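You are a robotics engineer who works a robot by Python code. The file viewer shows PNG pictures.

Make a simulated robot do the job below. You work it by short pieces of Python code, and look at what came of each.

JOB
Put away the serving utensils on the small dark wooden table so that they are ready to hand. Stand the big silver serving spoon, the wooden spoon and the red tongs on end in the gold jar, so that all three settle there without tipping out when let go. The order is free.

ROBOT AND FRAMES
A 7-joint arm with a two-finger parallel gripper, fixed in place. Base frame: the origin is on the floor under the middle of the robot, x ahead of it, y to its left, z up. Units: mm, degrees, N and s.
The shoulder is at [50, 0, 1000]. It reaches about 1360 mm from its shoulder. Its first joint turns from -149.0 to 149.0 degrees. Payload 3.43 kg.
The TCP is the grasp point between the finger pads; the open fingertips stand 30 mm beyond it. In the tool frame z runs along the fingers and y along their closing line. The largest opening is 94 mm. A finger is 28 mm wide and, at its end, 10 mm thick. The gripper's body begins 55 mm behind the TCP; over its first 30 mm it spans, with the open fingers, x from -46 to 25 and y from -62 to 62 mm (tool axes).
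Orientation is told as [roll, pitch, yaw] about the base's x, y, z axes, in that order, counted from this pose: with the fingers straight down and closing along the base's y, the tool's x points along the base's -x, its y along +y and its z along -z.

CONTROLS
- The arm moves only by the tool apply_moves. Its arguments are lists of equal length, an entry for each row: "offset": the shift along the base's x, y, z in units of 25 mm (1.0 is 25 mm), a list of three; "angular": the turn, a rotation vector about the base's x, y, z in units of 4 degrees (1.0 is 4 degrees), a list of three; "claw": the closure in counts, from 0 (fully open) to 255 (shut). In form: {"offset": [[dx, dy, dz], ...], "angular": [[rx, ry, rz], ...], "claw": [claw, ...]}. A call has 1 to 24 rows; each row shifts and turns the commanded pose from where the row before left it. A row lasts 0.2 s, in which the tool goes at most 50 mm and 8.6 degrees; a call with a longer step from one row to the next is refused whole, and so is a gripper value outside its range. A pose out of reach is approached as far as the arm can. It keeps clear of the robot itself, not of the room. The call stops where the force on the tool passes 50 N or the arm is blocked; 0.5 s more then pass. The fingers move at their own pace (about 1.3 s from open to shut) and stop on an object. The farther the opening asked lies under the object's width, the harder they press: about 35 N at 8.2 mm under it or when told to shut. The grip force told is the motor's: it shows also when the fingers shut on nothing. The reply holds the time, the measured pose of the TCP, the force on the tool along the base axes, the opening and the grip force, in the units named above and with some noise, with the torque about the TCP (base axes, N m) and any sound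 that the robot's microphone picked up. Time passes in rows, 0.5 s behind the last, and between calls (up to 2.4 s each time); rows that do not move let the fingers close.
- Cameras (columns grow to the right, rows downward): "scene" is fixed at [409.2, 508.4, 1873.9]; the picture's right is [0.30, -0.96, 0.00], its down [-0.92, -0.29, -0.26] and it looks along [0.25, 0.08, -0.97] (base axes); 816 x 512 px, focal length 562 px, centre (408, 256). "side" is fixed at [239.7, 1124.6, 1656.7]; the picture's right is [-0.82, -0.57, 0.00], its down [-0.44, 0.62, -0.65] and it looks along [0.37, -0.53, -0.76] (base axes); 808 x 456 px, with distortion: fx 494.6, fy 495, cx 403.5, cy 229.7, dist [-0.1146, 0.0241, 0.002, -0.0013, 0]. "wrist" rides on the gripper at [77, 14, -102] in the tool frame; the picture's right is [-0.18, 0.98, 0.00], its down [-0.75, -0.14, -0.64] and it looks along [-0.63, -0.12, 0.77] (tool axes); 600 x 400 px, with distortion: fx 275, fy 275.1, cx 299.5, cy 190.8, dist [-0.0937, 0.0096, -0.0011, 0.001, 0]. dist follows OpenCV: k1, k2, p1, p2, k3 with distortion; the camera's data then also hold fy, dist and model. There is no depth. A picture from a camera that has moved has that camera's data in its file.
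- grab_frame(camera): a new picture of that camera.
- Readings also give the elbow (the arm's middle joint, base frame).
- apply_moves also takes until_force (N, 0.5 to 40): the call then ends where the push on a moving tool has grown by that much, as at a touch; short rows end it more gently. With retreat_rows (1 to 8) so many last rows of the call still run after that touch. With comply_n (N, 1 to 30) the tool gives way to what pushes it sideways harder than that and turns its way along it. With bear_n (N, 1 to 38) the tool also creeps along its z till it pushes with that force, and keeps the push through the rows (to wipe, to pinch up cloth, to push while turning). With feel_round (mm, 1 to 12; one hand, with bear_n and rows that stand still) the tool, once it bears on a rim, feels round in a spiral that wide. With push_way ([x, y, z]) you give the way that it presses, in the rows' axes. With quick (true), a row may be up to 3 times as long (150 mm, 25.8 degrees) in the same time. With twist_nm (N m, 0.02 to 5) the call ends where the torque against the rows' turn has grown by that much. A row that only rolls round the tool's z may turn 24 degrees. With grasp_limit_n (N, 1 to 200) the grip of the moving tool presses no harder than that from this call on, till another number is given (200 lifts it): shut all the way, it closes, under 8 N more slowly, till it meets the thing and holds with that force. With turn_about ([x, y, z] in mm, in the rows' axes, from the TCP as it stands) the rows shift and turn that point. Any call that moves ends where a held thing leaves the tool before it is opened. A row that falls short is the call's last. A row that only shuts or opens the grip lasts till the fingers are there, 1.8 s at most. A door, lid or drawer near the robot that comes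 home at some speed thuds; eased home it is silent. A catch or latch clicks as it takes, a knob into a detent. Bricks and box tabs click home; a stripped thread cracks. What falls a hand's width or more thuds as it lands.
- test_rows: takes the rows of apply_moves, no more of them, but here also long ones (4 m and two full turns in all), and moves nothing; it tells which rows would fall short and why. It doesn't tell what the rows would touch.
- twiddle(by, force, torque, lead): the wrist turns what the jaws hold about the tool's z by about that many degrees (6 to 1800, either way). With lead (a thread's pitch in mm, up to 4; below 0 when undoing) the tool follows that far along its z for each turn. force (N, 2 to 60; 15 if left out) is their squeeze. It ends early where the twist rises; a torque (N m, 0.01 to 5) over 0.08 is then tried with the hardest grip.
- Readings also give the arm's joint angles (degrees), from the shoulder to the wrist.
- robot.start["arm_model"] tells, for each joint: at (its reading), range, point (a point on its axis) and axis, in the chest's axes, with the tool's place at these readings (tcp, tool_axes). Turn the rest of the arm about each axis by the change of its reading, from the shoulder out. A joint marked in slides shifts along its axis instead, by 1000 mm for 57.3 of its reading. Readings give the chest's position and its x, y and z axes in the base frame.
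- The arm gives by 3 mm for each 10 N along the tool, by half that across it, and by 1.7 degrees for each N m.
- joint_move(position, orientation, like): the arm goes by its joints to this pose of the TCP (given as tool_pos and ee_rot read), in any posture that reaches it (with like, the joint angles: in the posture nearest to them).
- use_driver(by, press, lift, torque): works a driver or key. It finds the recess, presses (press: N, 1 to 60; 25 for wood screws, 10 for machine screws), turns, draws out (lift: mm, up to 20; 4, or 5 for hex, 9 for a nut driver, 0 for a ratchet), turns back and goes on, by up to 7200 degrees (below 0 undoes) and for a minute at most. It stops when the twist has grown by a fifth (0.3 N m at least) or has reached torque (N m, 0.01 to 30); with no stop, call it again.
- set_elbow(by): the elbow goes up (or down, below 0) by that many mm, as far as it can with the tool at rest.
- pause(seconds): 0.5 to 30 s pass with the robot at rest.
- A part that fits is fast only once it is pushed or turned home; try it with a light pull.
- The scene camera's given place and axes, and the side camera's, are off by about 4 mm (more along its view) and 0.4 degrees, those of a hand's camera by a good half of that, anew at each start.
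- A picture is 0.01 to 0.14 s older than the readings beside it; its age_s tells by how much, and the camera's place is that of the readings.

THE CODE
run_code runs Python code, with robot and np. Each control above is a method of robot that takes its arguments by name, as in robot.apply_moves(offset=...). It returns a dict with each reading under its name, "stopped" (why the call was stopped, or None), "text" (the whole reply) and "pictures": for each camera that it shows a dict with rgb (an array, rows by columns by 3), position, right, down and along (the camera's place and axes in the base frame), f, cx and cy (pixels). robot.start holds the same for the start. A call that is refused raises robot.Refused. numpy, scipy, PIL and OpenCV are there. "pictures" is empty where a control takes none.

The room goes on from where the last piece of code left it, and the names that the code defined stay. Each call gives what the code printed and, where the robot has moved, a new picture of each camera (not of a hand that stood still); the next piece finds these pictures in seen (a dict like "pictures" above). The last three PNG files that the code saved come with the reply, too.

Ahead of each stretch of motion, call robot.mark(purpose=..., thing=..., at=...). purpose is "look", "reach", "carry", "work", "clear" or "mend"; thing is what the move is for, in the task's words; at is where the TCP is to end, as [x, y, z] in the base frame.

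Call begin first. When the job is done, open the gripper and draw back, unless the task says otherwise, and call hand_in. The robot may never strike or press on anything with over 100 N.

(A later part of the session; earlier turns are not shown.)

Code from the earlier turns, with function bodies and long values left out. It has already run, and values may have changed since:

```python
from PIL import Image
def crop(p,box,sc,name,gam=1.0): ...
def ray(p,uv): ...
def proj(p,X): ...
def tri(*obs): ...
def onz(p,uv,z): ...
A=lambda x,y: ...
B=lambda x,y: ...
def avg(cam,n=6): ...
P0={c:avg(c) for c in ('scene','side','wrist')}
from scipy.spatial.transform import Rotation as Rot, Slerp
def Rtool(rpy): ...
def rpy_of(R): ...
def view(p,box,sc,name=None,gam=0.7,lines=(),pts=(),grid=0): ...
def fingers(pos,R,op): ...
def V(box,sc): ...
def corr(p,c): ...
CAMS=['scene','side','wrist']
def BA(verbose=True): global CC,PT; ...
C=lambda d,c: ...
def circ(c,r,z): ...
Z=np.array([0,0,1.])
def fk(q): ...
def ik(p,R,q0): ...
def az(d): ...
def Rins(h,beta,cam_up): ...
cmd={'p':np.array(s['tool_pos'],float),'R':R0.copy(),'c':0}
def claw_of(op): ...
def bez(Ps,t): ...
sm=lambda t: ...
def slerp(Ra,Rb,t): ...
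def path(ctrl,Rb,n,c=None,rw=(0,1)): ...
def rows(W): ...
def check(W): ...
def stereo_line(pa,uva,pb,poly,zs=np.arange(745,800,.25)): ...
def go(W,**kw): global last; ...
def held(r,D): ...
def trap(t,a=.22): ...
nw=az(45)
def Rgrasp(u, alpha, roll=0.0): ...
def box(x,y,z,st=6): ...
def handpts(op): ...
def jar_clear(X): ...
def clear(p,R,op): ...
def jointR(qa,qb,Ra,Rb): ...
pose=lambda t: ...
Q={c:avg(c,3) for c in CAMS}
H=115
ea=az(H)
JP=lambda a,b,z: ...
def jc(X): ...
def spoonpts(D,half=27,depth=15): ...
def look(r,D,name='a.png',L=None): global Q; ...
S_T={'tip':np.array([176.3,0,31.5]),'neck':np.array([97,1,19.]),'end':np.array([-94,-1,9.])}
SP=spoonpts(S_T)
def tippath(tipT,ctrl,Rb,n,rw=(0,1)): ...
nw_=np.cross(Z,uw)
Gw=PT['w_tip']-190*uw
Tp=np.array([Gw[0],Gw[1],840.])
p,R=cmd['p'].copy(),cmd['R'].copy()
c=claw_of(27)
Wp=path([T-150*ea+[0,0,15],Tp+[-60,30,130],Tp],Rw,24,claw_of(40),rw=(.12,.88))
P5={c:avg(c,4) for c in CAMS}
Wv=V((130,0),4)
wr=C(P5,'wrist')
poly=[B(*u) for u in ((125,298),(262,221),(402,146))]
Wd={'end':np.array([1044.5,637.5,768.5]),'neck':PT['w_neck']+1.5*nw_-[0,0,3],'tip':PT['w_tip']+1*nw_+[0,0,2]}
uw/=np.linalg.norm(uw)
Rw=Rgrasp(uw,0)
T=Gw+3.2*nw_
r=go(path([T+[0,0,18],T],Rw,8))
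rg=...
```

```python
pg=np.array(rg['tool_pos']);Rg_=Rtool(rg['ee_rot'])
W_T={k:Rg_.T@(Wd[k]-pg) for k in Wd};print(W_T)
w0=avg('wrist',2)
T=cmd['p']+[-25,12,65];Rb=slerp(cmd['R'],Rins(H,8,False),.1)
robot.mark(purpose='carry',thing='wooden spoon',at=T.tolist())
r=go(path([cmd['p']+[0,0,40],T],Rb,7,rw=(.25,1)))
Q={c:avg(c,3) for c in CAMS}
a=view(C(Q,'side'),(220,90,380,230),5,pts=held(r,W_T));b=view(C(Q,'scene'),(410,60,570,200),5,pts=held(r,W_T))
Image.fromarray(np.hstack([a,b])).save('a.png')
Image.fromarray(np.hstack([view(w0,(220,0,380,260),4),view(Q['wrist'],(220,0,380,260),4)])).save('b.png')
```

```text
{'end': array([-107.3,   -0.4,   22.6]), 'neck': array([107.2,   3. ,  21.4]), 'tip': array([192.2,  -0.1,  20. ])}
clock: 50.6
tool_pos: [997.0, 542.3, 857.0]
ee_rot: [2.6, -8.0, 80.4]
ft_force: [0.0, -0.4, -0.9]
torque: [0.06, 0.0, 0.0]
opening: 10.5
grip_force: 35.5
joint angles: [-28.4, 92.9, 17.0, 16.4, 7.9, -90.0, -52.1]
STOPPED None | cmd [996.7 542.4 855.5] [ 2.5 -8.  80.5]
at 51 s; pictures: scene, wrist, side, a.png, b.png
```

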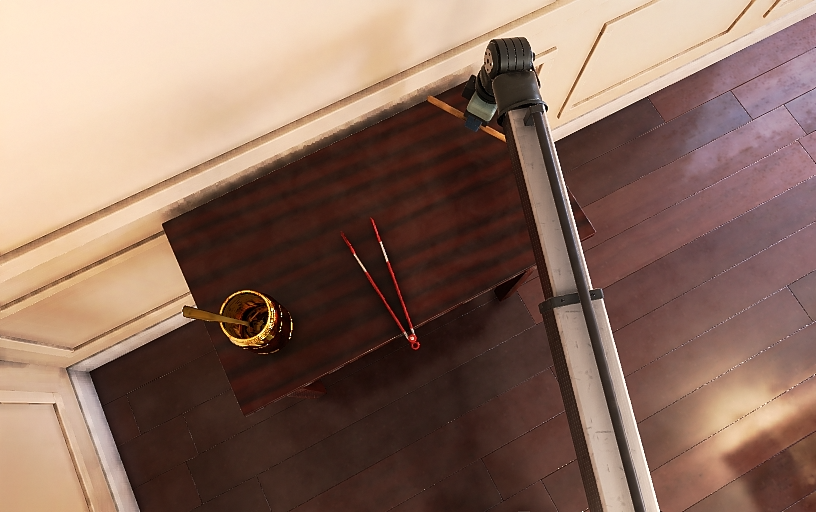

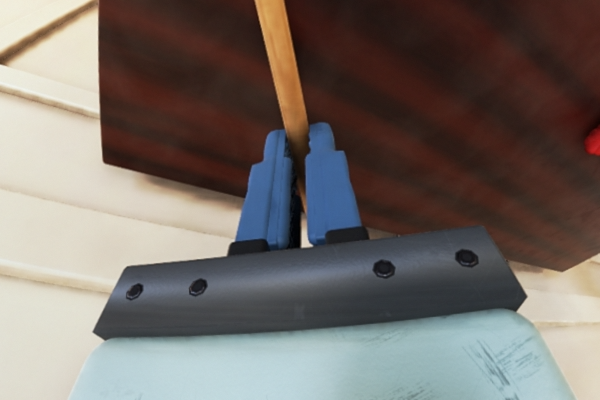

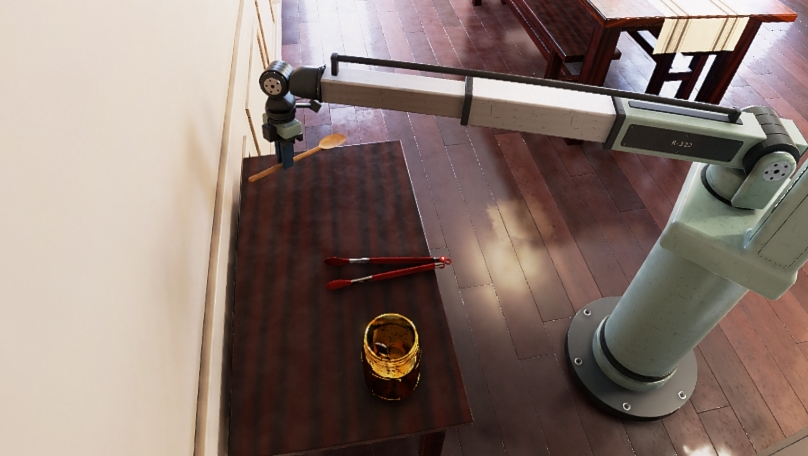

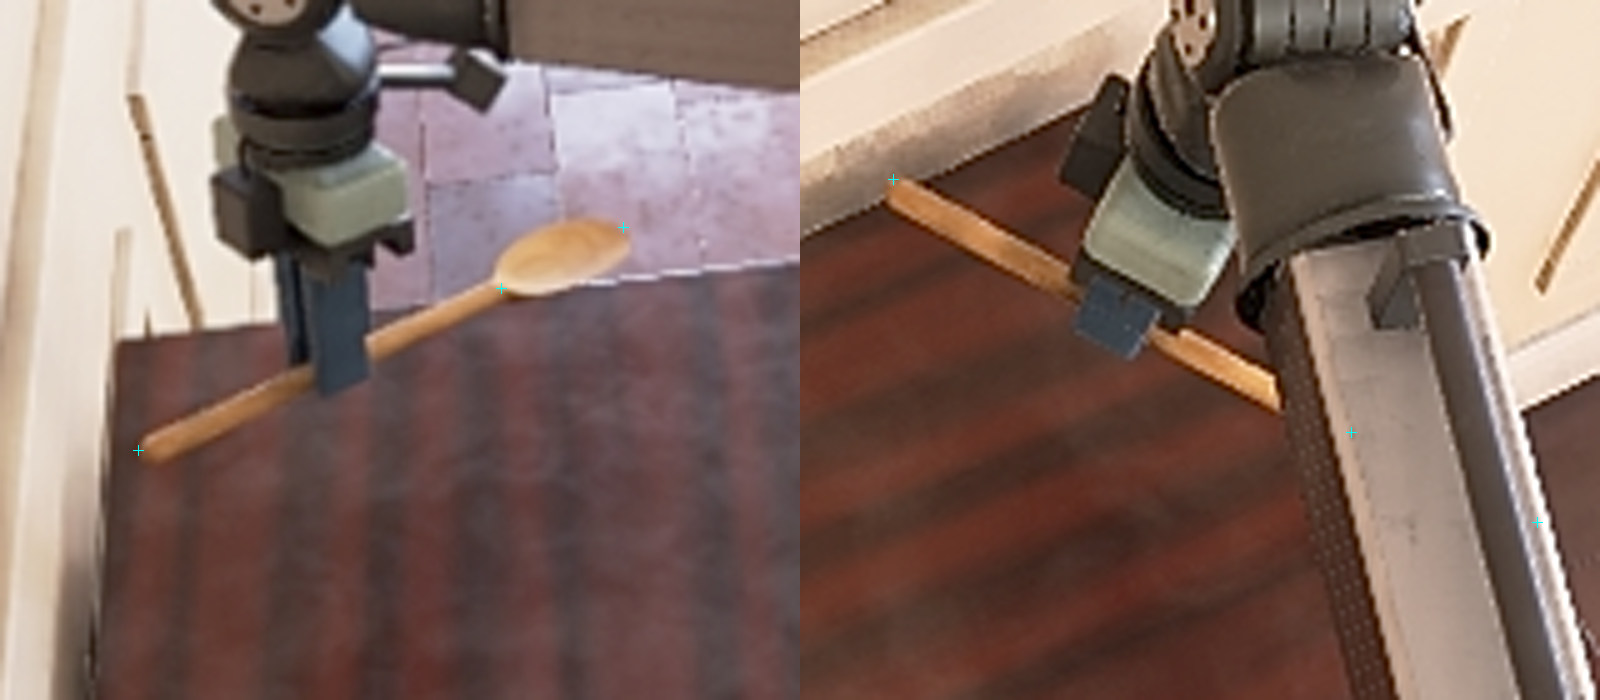

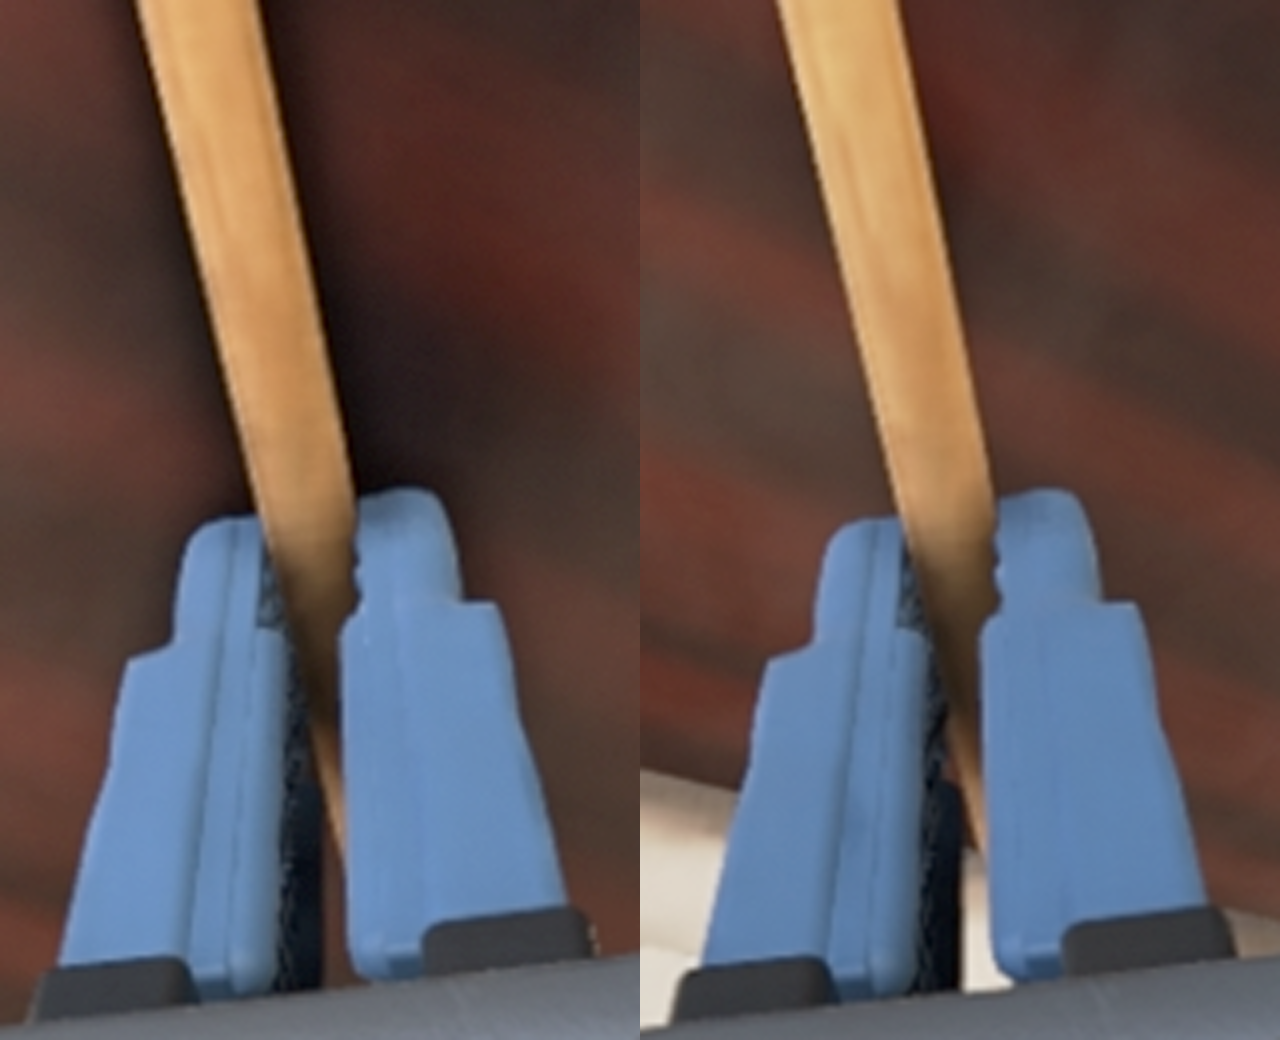

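```python
W_T['neck'][1]=0
WP=spoonpts(W_T,26,10)
Rb=Rins(H,6,False);T=JP(-9,0,940)-Rb@W_T['tip'];pa=cmd['p'].copy()
Wp=path([pa+[-60,25,150],T+[130,-95,75],T],Rb,24,rw=(0.0,.75))
print([round(jar_clear(WP@R.T+p)) for p,R,_ in Wp][-9:],[round((WP@R.T+p)[:,2].min()) for p,R,_ in Wp],max((np.vstack([WP]+list(handpts(12).values()))@R.T+p).dot(nw).max() for p,R,_ in Wp))
check(Wp)
st=np.linalg.norm(rows(Wp)['offset'],axis=1).max()*25
if st<50 and min(jar_clear(WP@R.T+p) for p,R,_ in Wp)>18 and min((WP@R.T+p)[:,2].min() for p,R,_ in Wp)>795:
    robot.mark(purpose='carry',thing='wooden spoon',at=T.tolist())
    r=go(Wp);look(r,W_T)
```

```text
[119, 85, 58, 39, 28, 27, 30, 33, 34] [804, 806, 808, 812, 817, 822, 830, 840, 852, 866, 881, 897, 913, 927, 939, 948, 954, 956, 955, 952, 948, 944, 941, 940] 1180.5482269283036
max step 49.34531137538487 6.774686050931637
every row is in reach
clock: 55.6
tool_pos: [480.1, 808.1, 1133.3]
ee_rot: [1.8, -84.1, 113.1]
ft_force: [0.0, 1.0, -0.8]
torque: [0.01, 0.0, 0.03]
opening: 10.5
grip_force: 35.7
joint angles: [-50.7, 100.8, 9.6, 9.1, 78.5, -66.0, -75.2]
STOPPED None | cmd [ 479.2  808.  1133.2] [  0. -84. 115.]
at 56 s; pictures: scene, wrist, side, a.png
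```

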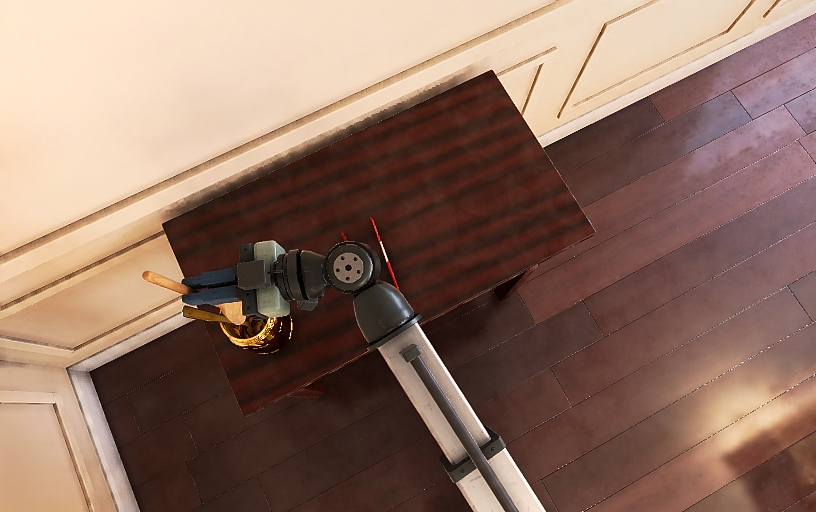

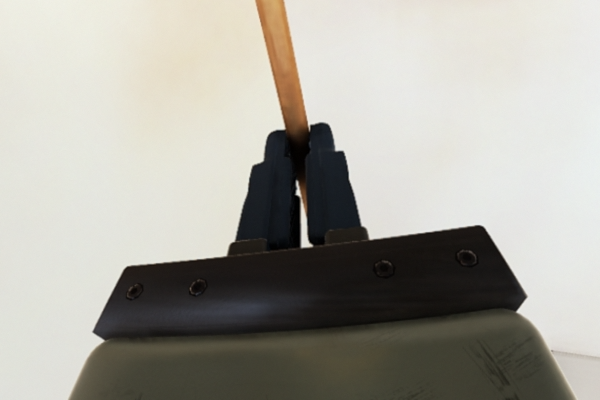

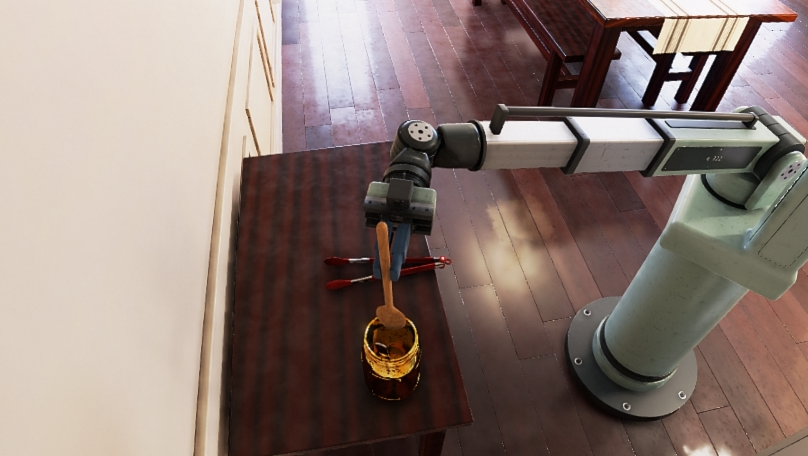

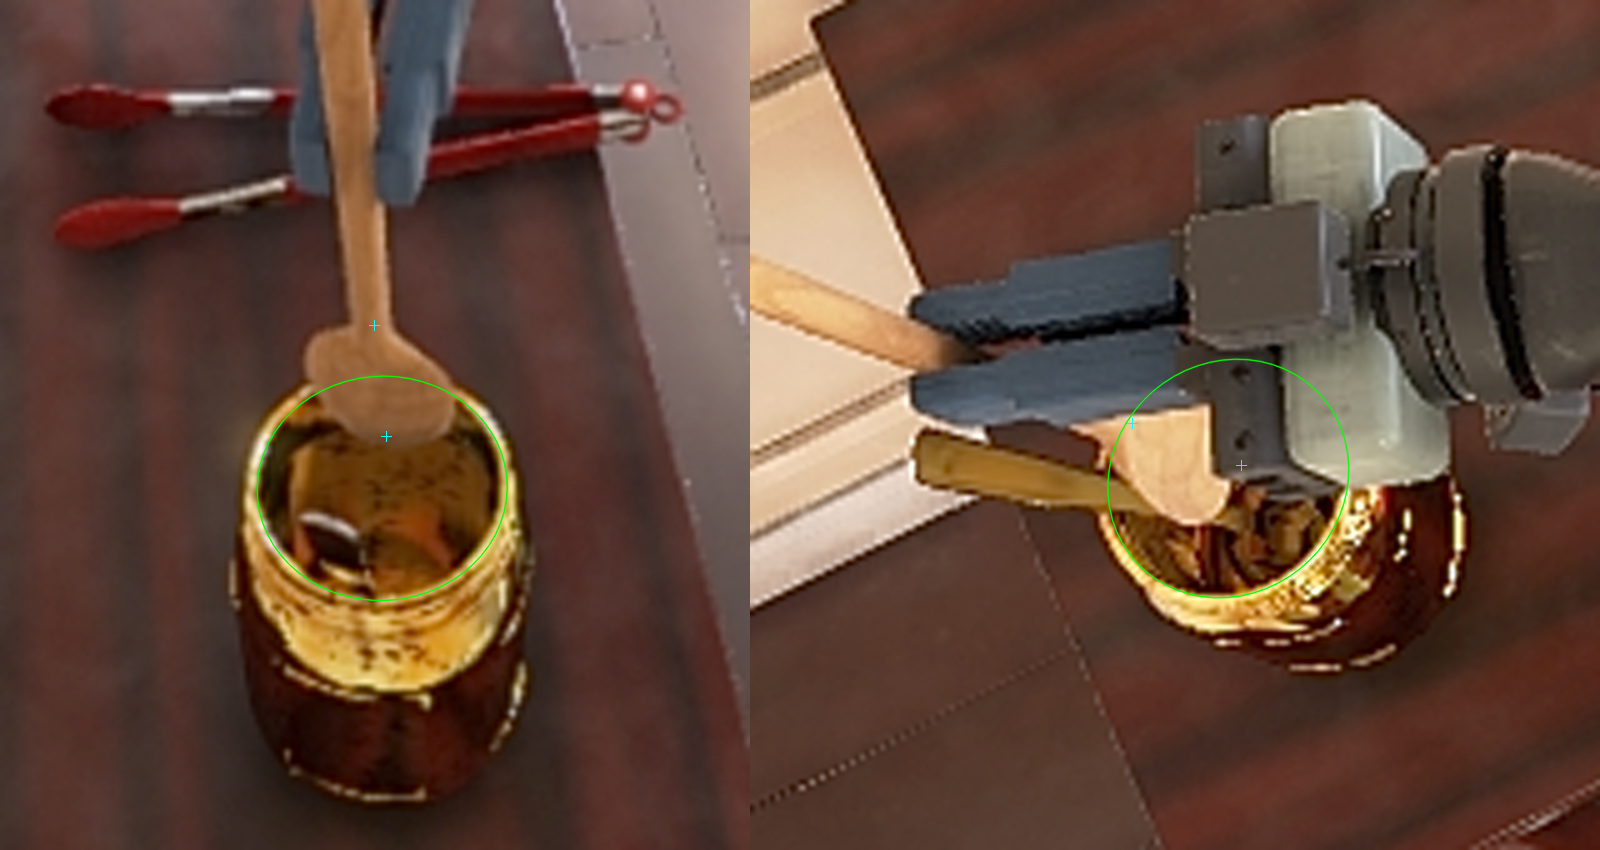

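```python
from scipy.spatial import cKDTree
Rs_=Rins(H,18.6,False);ps_=JP(1,0,766)-Rs_@S_T['tip'];SW=SP@Rs_.T+ps_;print(jc(ps_+Rs_@S_T['end']),jc(ps_+Rs_@S_T['neck']))
tS=cKDTree(SW)
W_T['tip']=np.array([192.2,0,21.])
Rb=Rot.from_rotvec(ea*np.radians(5)).as_matrix()@Rins(H,15.5,False)
Wp=tippath(W_T['tip'],[JP(-10,0,890),JP(-17,-1,830),JP(-18,-1,777)],Rb,14,rw=(.35,1))
Tend=JP(-18,-1,764)-Rb@W_T['tip']
for p,R,_ in Wp+[(Tend,Rb,0)]:
    X=WP@R.T+p;print(jc(p+R@W_T['tip']),jc(p+R@[14,0,22]),'jar',round(jar_clear(X),1),'silver',round(tS.query(X)[0].min(),1),'hand',min(clear(p,R,24).values()),round(tS.query(handpts(11)['fing']@R.T+p)[0].min(),1))
```

```text
[  65.9   -1.  1029.4] [ 14.4   1.  845.1]
[ -8.1   0.1 937.7] [  11.5    0.1 1114.8] jar 32.5 silver 43.1 hand 129 96.4
[ -8.4   0.  931.5] [  11.2    0.  1108.6] jar 28.8 silver 41.7 hand 124 91.2
[ -8.9   0.  921.8] [  10.7    0.  1098.9] jar 23.5 silver 39.7 hand 116 83.3
[ -9.7  -0.1 909.1] [   9.9   -0.1 1086.3] jar 18.6 silver 37.0 hand 107 73.8
[-10.8  -0.2 894.1] [   8.9   -0.2 1071.2] jar 14.8 silver 34.1 hand 97 63.9
[-12.   -0.3 877.3] [   8.8   -0.9 1054.3] jar 13.1 silver 30.5 hand 87 54.7
[-13.4  -0.5 859.6] [  10.2   -2.6 1036.2] jar 12.4 silver 26.6 hand 78 47.5
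[-14.7  -0.7 841.8] [  12.8   -4.7 1017.8] jar 13.3 silver 22.6 hand 71 40.2
[-15.9  -0.8 824.7] [ 16.2  -7.3 999.9] jar 15.7 silver 18.3 hand 67 32.1
[-16.8  -0.9 809.2] [ 20.1  -9.8 983.3] jar 16.4 silver 15.1 hand 56 24.1
[-17.4  -1.  796. ] [ 23.9 -12.2 969. ] jar 15.9 silver 11.3 hand 42 16.5
[-17.8  -1.  785.9] [ 27.3 -14.1 957.8] jar 14.3 silver 10.3 hand 30 10.1
[-18.   -1.  779.3] [ 29.7 -15.5 950.4] jar 10.4 silver 8.9 hand 23 5.9
[-18.  -1. 777.] [ 30.6 -15.9 947.8] jar 9.3 silver 8.0 hand 21 4.4
[-18.  -1. 764.] [ 30.6 -15.9 934.8] jar 5.5 silver 8.3 hand 8 1.2
at 56 s; pictures: none, as the robot has not moved
```

```python
Rb=Rot.from_rotvec(ea*np.radians(4.8)).as_matrix()@Rins(H,14.2,False)
Wp=tippath(W_T['tip'],[JP(-10,0,890),JP(-16,-1,830),JP(-16,-1,776)],Rb,14,rw=(.35,1))
Tend=JP(-16,-1,763.5)-Rb@W_T['tip']
robot.mark(purpose='carry',thing='wooden spoon',at=Tend.tolist())
r=go(Wp)
if not r['stopped'] and np.linalg.norm(r['ft_force'])<4:
    p=cmd['p'].copy()
    r=go([(p+(Tend-p)*i/9,Rb,255) for i in range(1,10)],until_force=2.5)
look(r,W_T)
```

```text
clock: 58.7
tool_pos: [486.3, 832.7, 966.8]
ee_rot: [19.0, -74.7, 96.6]
ft_force: [-0.3, 0.2, -0.1]
torque: [0.01, 0.03, -0.02]
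opening: 10.5
grip_force: 35.4
joint angles: [-51.6, 91.2, 10.0, 9.6, 73.7, -65.7, -77.1]
STOPPED None | cmd [486.4 833.  966.8] [ 18.9 -75.   96.7]
clock: 61.3
tool_pos: [486.4, 833.4, 956.4]
ee_rot: [18.8, -74.9, 96.8]
ft_force: [-0.3, 0.6, -0.5]
torque: [0.03, 0.01, -0.01]
opening: 10.5
grip_force: 34.9
joint angles: [-51.6, 90.4, 10.0, 9.6, 74.1, -65.5, -78.0]
stopped in row 9: the force on the tool changed by as much as was asked; the commanded pose now lies on the row's line, as far along as the tool got
STOPPED stopped in row 9: the force on the tool changed by as much as was asked; the commanded pose now lies on the row's line, as far along as the tool got | cmd [486.4 833.4 956.4] [ 18.8 -74.9  96.8]
at 61 s; pictures: scene, wrist, side, a.png
```

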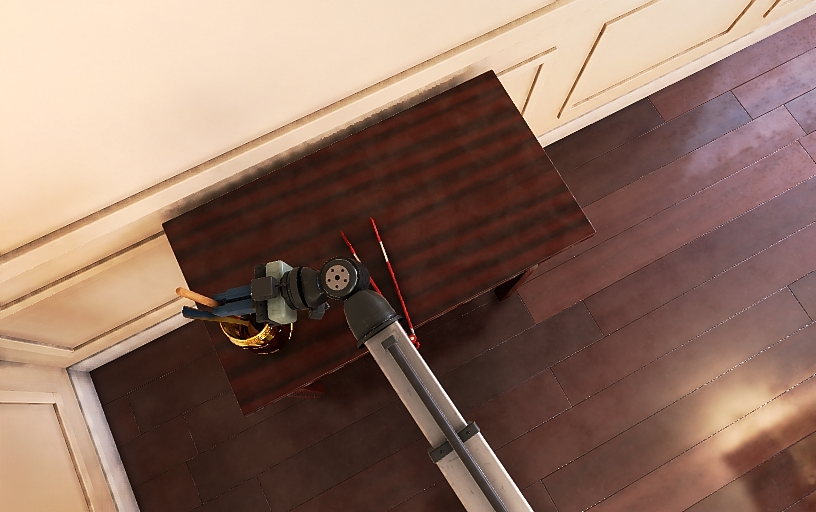

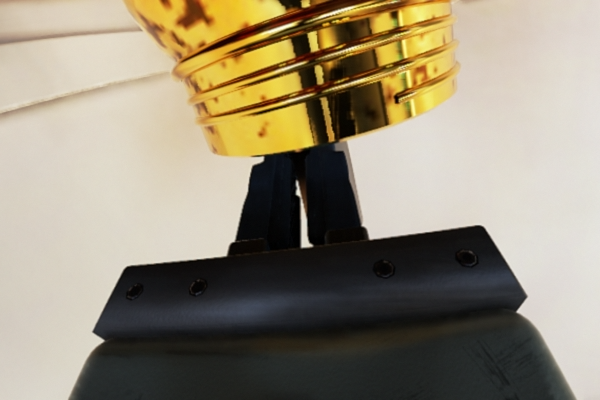

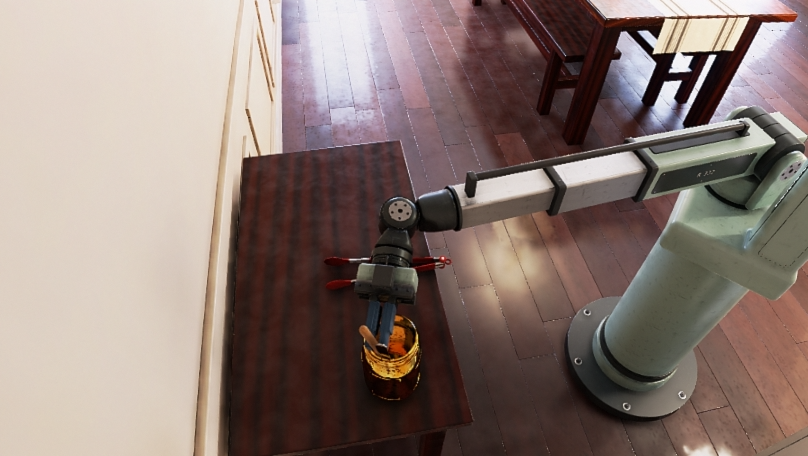

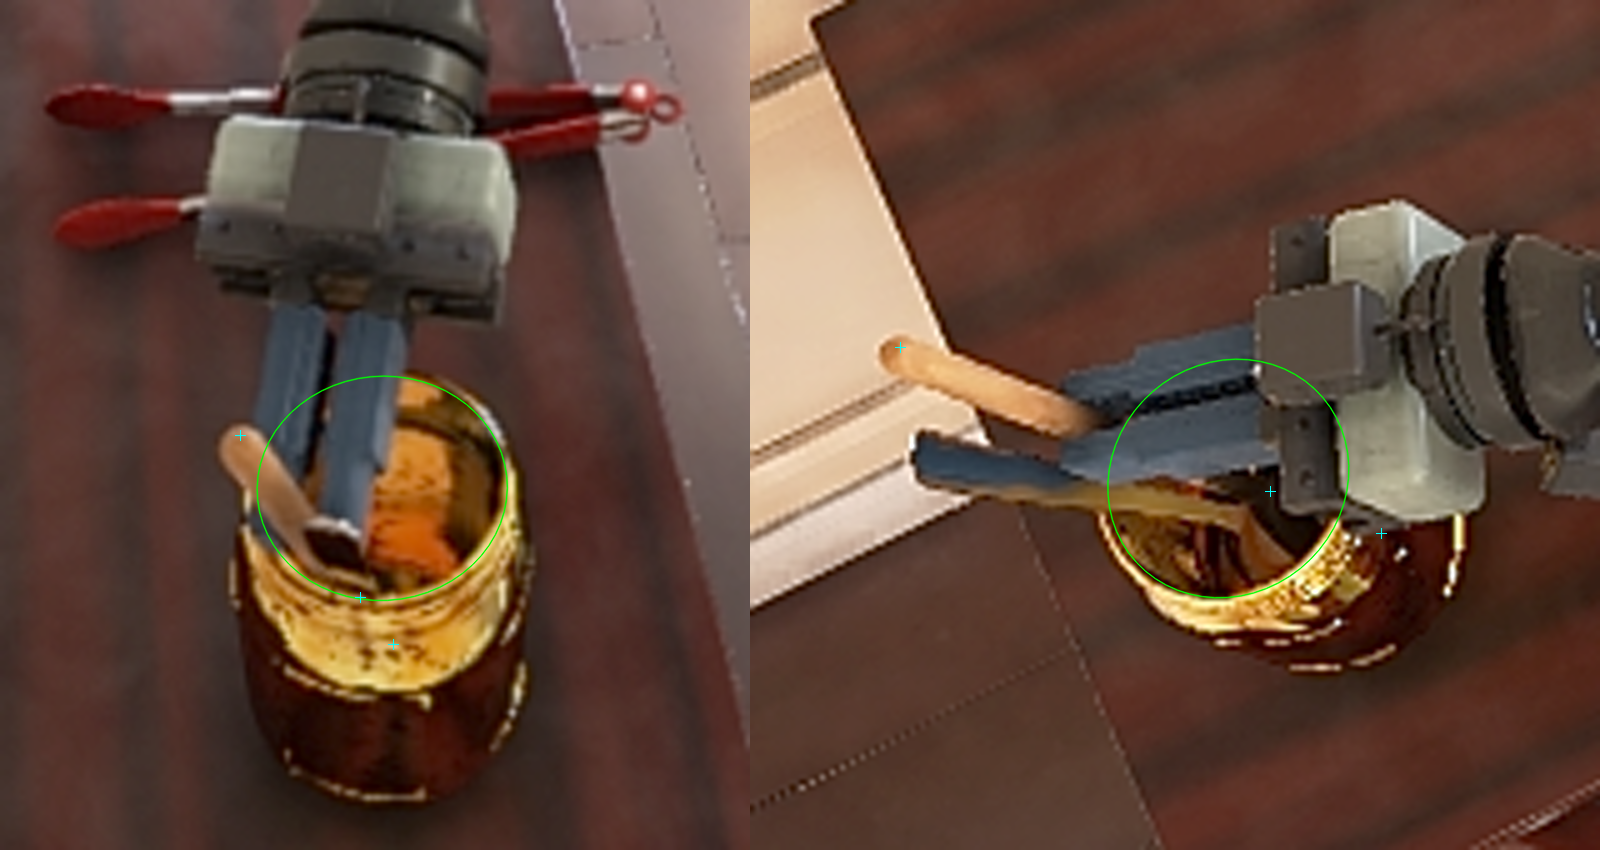

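```python
tm=(PT['t_tipL']+PT['t_tipR'])/2;ut=PT['t_ring']-tm;ut[2]=0;ut/=np.linalg.norm(ut);nt=np.cross(Z,ut)
E=PT['t_ring']+9.5*ut;Gt=E-193*ut;Rt=Rgrasp(ut,0)
Tp=np.array([Gt[0],Gt[1],850.]);print(Tp,rpy_of(Rt))
p,R=cmd['p'].copy(),cmd['R'].copy();c=claw_of(22)
T=p-R[:,2]*65+[0,0,12]
robot.mark(purpose='clear',thing='wooden spoon',at=T.tolist())
r=go([(p,R,c),(p,R,c),(p,R,c)]+path([T],R,6,c))
Wp=path([T-110*ea+[0,0,10],Tp+[0,0,100],Tp],Rt,22,claw_of(80),rw=(.04,.96))
cl=[min(clear(p,R,80).values()) for p,R,_ in Wp];print(cl)
check(Wp)
if not r['stopped'] and min(cl)>15:
    robot.mark(purpose='reach',thing='red tongs',at=Tp.tolist())
    r=go(Wp)
P6={c:avg(c,4) for c in CAMS};r6=r
look(r,{'a':np.zeros(3)})
view(C(P6,'wrist'),(130,0,480,280),4,'b.png',pts=[PT[k] for k in PT if k[0]=='t'],lines=fingers(np.array([Gt[0],Gt[1],792]),Rt,82));
```

```text
[662.6 655.3 850. ] [ 0.   0.  43.9]
clock: 64.0
tool_pos: [515.0, 777.4, 982.5]
ee_rot: [18.8, -74.9, 96.7]
ft_force: [-0.5, -1.0, -0.4]
torque: [0.02, -0.01, 0.0]
opening: 22.5
grip_force: 0.1
joint angles: [-47.6, 92.3, 9.3, 8.9, 73.9, -69.9, -77.1]
STOPPED None | cmd [514.2 776.9 984.4] [ 18.8 -74.9  96.8]
[41, 42, 44, 46, 50, 55, 63, 71, 78, 84, 90, 99, 109, 119, 126, 130, 133, 135, 136, 136, 136, 136]
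max step 17.489237362790515 7.229052313284409
every row is in reach
clock: 68.8
tool_pos: [662.9, 655.6, 848.7]
ee_rot: [0.1, -0.3, 44.0]
ft_force: [0.4, -0.2, -0.5]
torque: [-0.01, 0.01, 0.0]
opening: 80.3
grip_force: 0.0
joint angles: [-46.9, 93.1, 11.6, 11.2, 0.1, -92.9, 2.9]
STOPPED None | cmd [662.6 655.3 850. ] [ 0.   0.  43.9]
at 69 s; pictures: scene, wrist, side, a.png, b.png
```

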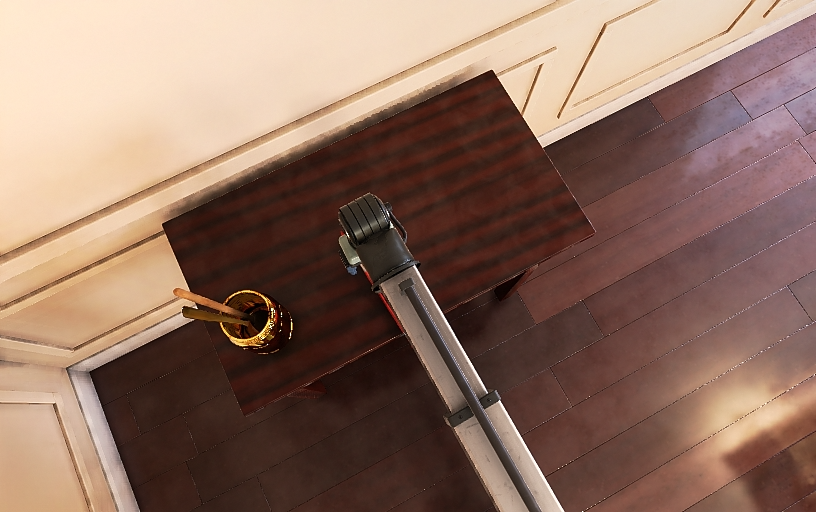

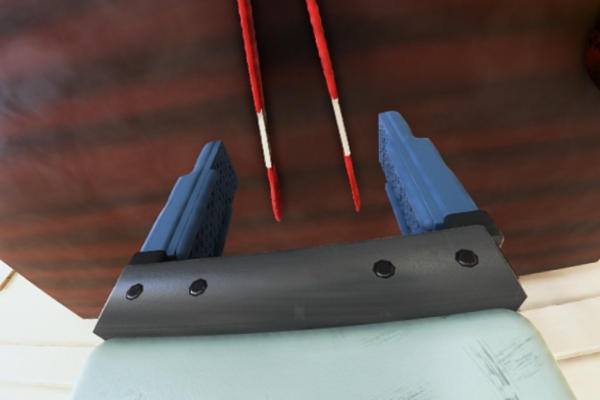

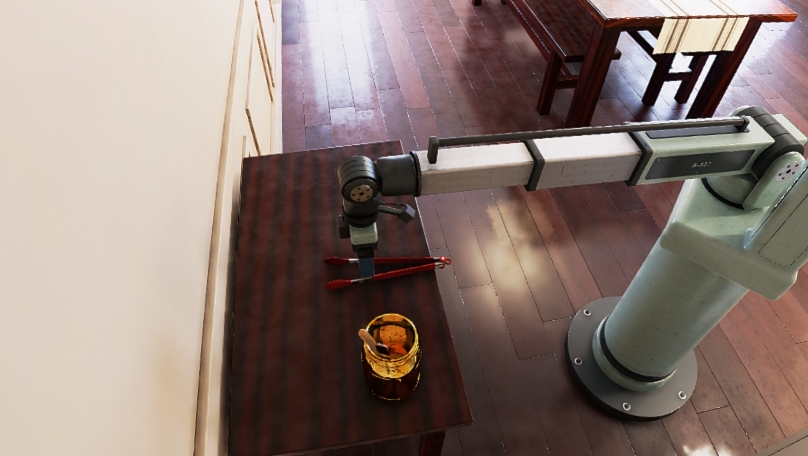

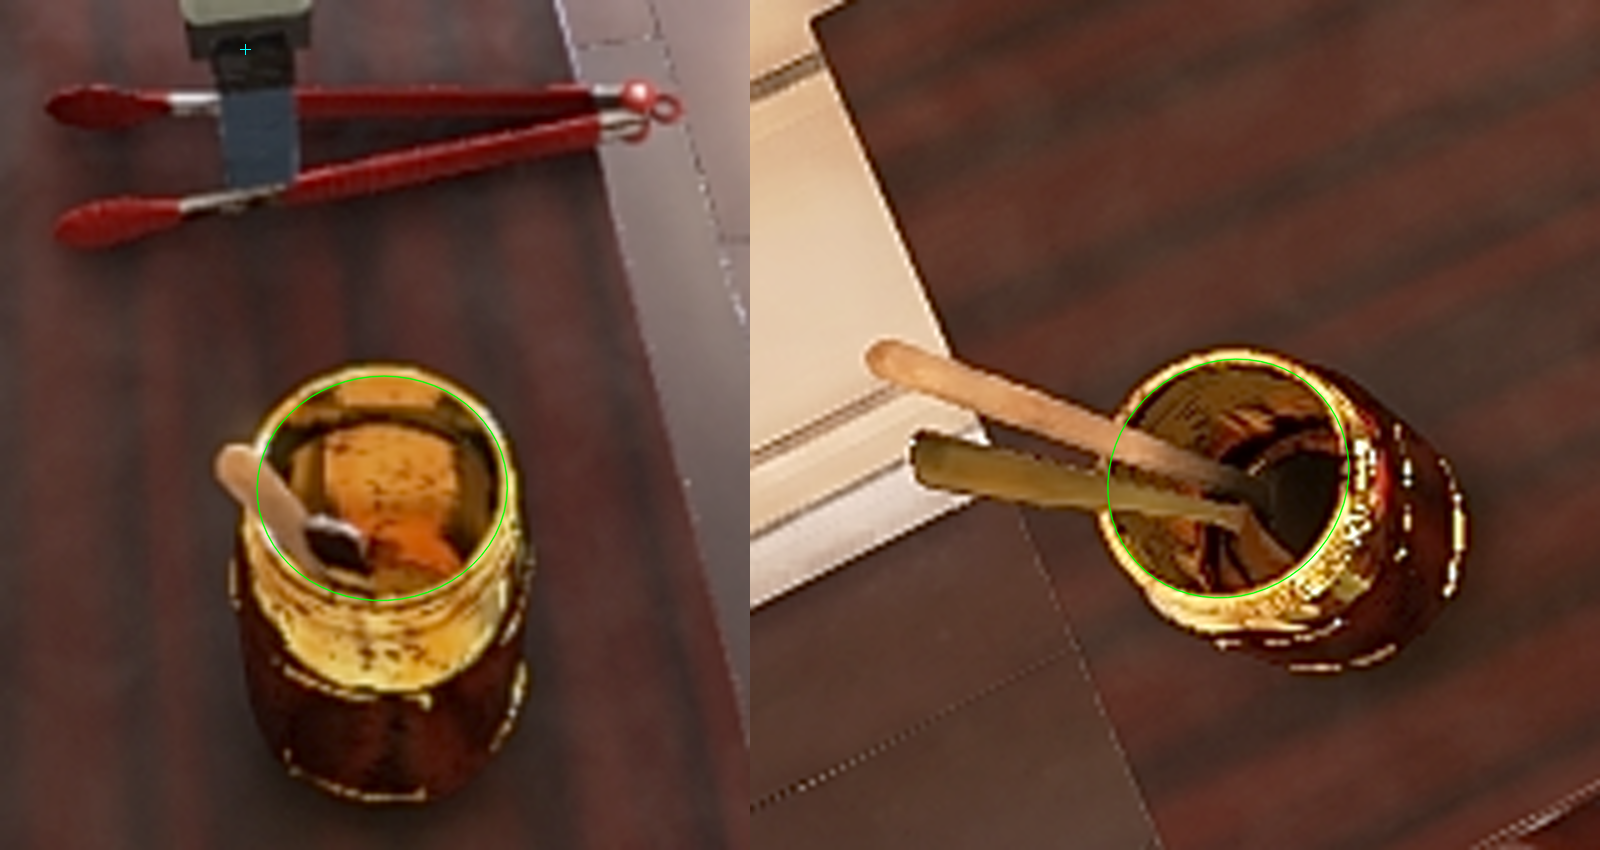

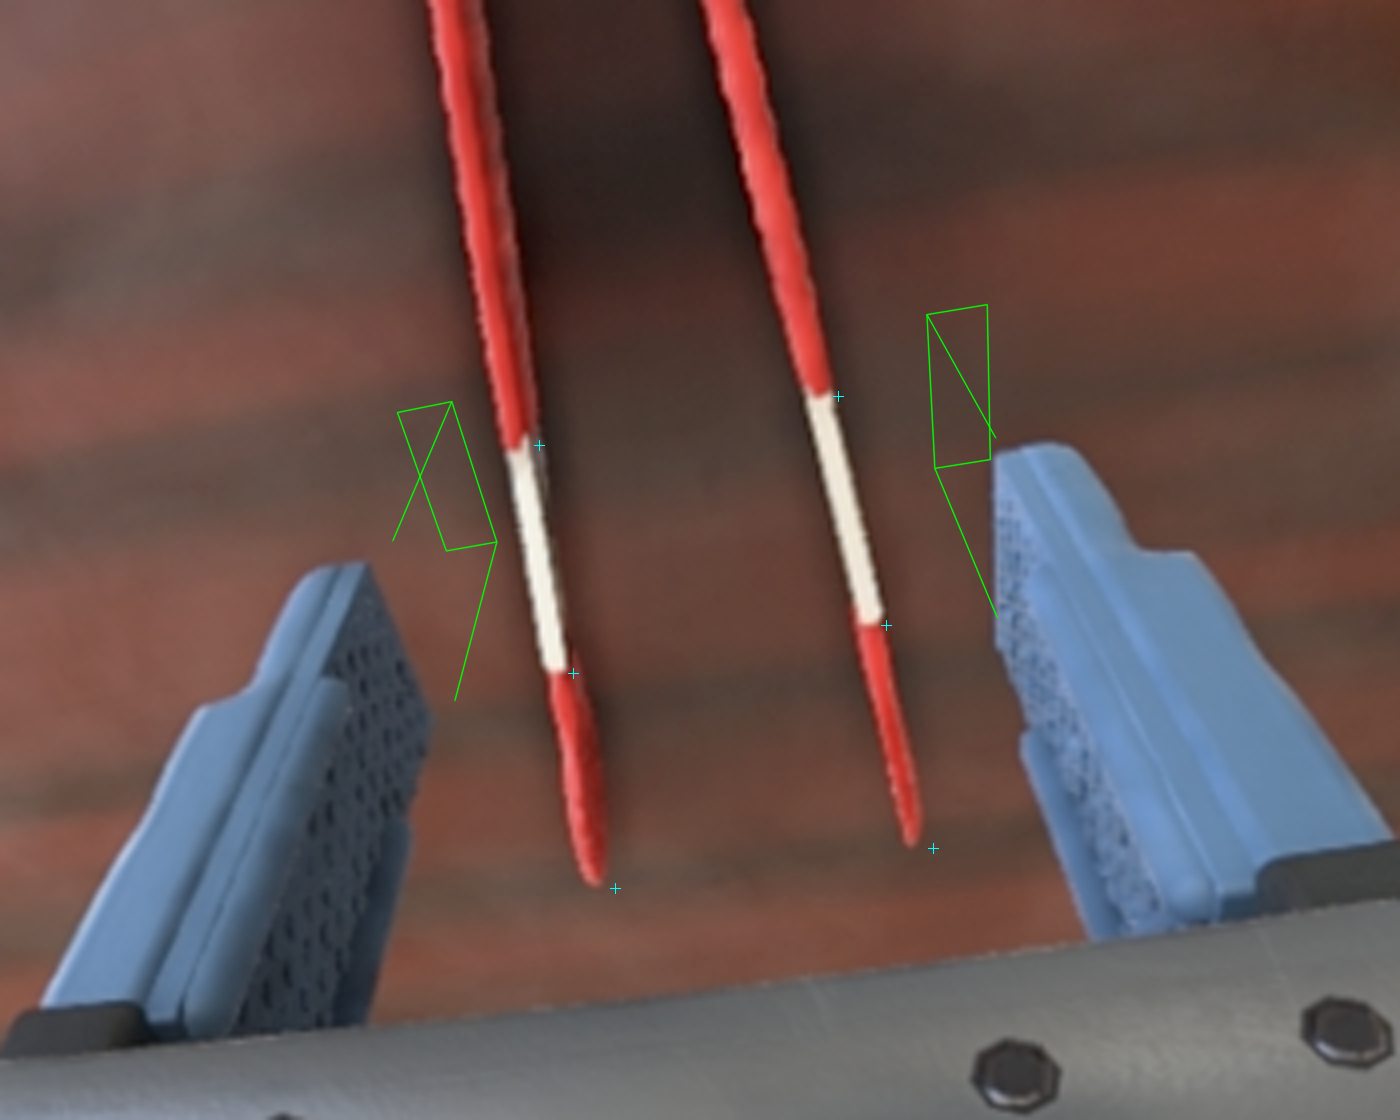

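```python
Wv=V((130,0),4);wr=C(P6,'wrist')
d=np.mean([onz(wr,Wv(*u),PT[k][2])-PT[k] for k,u in (('t_Rm2',(518,447)),('t_Lm2',(820,395)),('t_Rm1',(555,672)),('t_Lm1',(871,623)))],0);print(d)
T=Gt+d;T[2]=791.8
robot.mark(purpose='reach',thing='red tongs',at=T.tolist())
Wp=path([T+[0,0,20],T],Rt,8);Wp+=[(T,Rt,cmd['c']),(T,Rt,255)]
rg=go(Wp)
w0=avg('wrist',2);view(w0,(130,0,480,280),4,'a.png');
```

```text
[ 1.6 -2.7  0. ]
clock: 72.9
tool_pos: [665.0, 652.9, 792.2]
ee_rot: [0.0, -0.2, 44.0]
ft_force: [-0.8, -0.3, -0.1]
mean force: [-0.06, 0.05, 0.18]
torque: [0.0, 0.02, 0.02]
opening: 9.1
grip_force: 34.3
joint angles: [-46.8, 89.4, 11.6, 11.2, 0.0, -89.3, 2.8]
STOPPED None | cmd [664.3 652.7 791.8] [ 0.   0.  43.9]
at 73 s; pictures: scene, wrist, side, a.png
```

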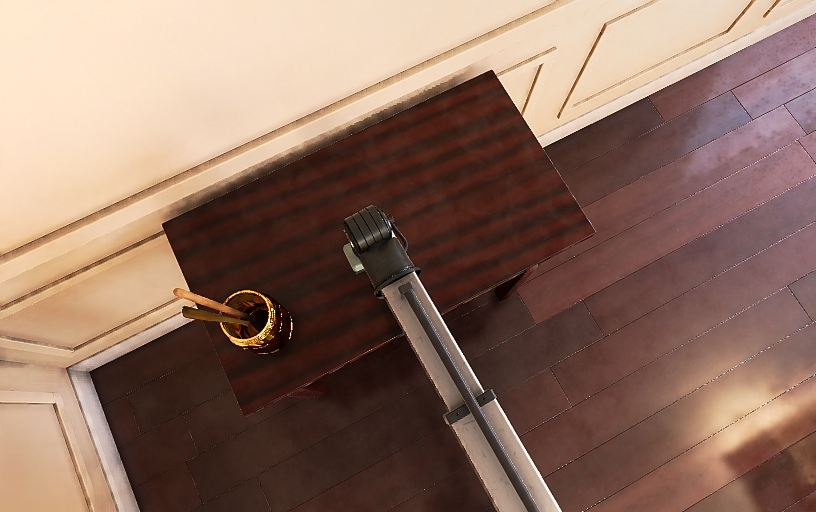

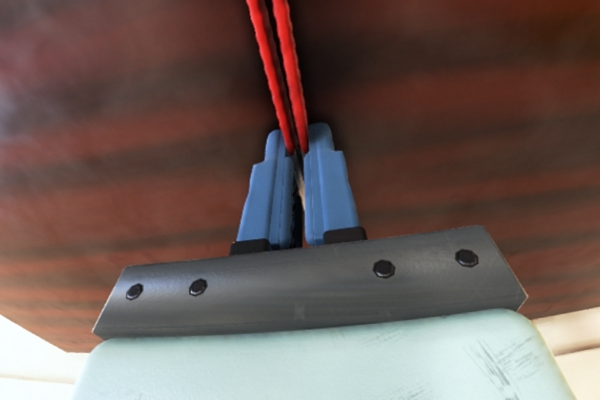

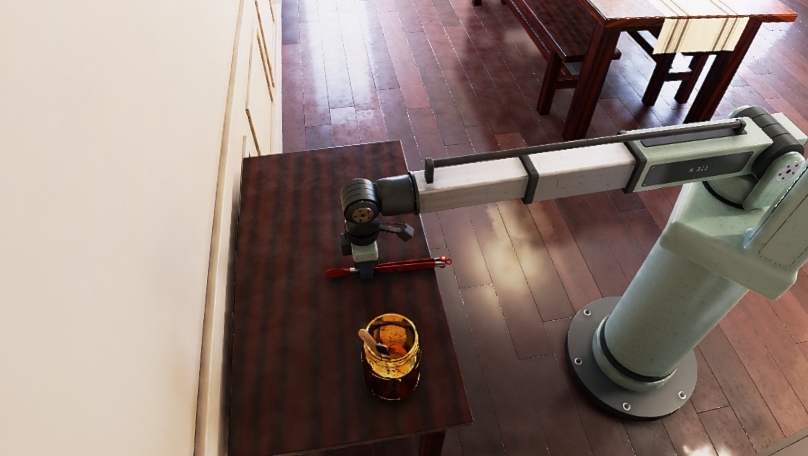

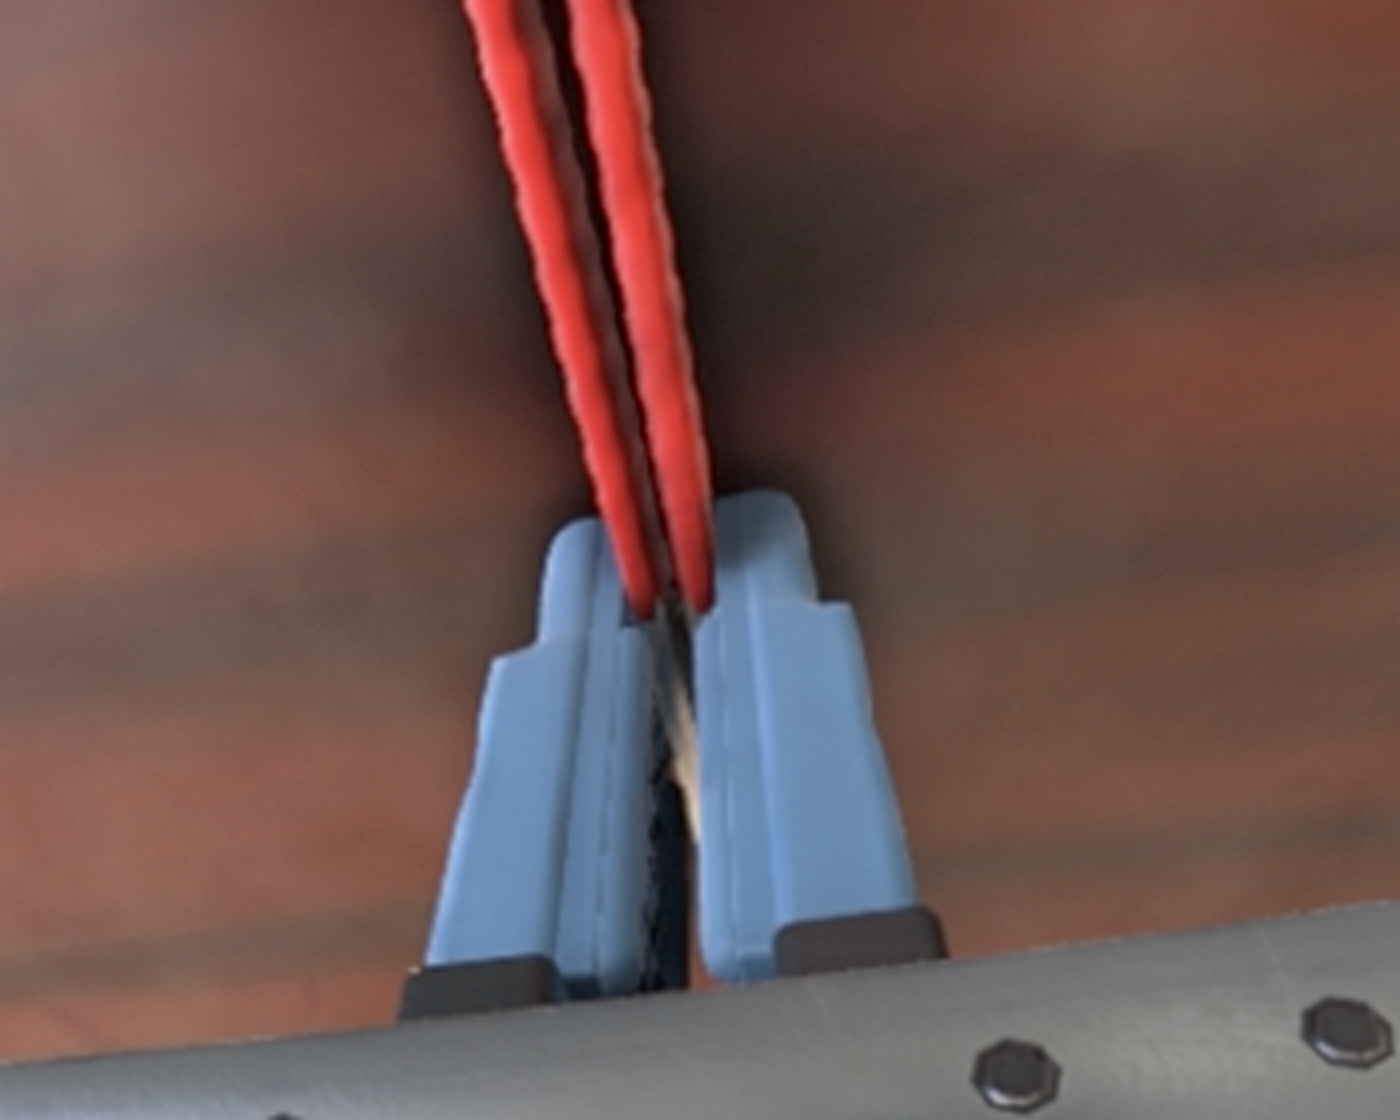

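```python
pg=np.array(rg['tool_pos']);Rg_=Rtool(rg['ee_rot'])
T_T={'tip':np.array([193.5,0,22.5]),'ring':np.array([184.,0,22.]),'knob':np.array([170.5,0,8.5]),'heads':np.array([-89,0,14.])}
print(Rg_.T@(PT['t_ring']+d-pg),Rg_.T@(PT['t_hinge']+d-pg))
T=cmd['p']+[12,10,65];Rb=slerp(cmd['R'],Rins(H-10,5,False),.1)
robot.mark(purpose='carry',thing='red tongs',at=T.tolist())
r=go(path([cmd['p']+[0,0,40],T],Rb,7,rw=(.25,1)))
Q={c:avg(c,3) for c in CAMS}
view(C(Q,'side'),(300,190,470,300),8,'a.png',pts=held(r,T_T))
Image.fromarray(np.hstack([view(w0,(220,0,380,260),4),view(Q['wrist'],(220,0,380,260),4)])).save('b.png')
```

```text
[184.3   0.7  22.2] [170.8   0.3   8.1]
clock: 74.6
tool_pos: [675.2, 663.1, 856.2]
ee_rot: [4.1, -7.8, 48.4]
ft_force: [-0.5, -0.3, -1.7]
torque: [0.04, -0.03, 0.02]
opening: 9.1
grip_force: 34.5
joint angles: [-45.7, 93.5, 11.3, 10.9, 4.5, -86.0, -3.0]
STOPPED None | cmd [676.3 662.7 856.8] [ 4.2 -7.8 48.5]
at 75 s; pictures: scene, wrist, side, a.png, b.png
```

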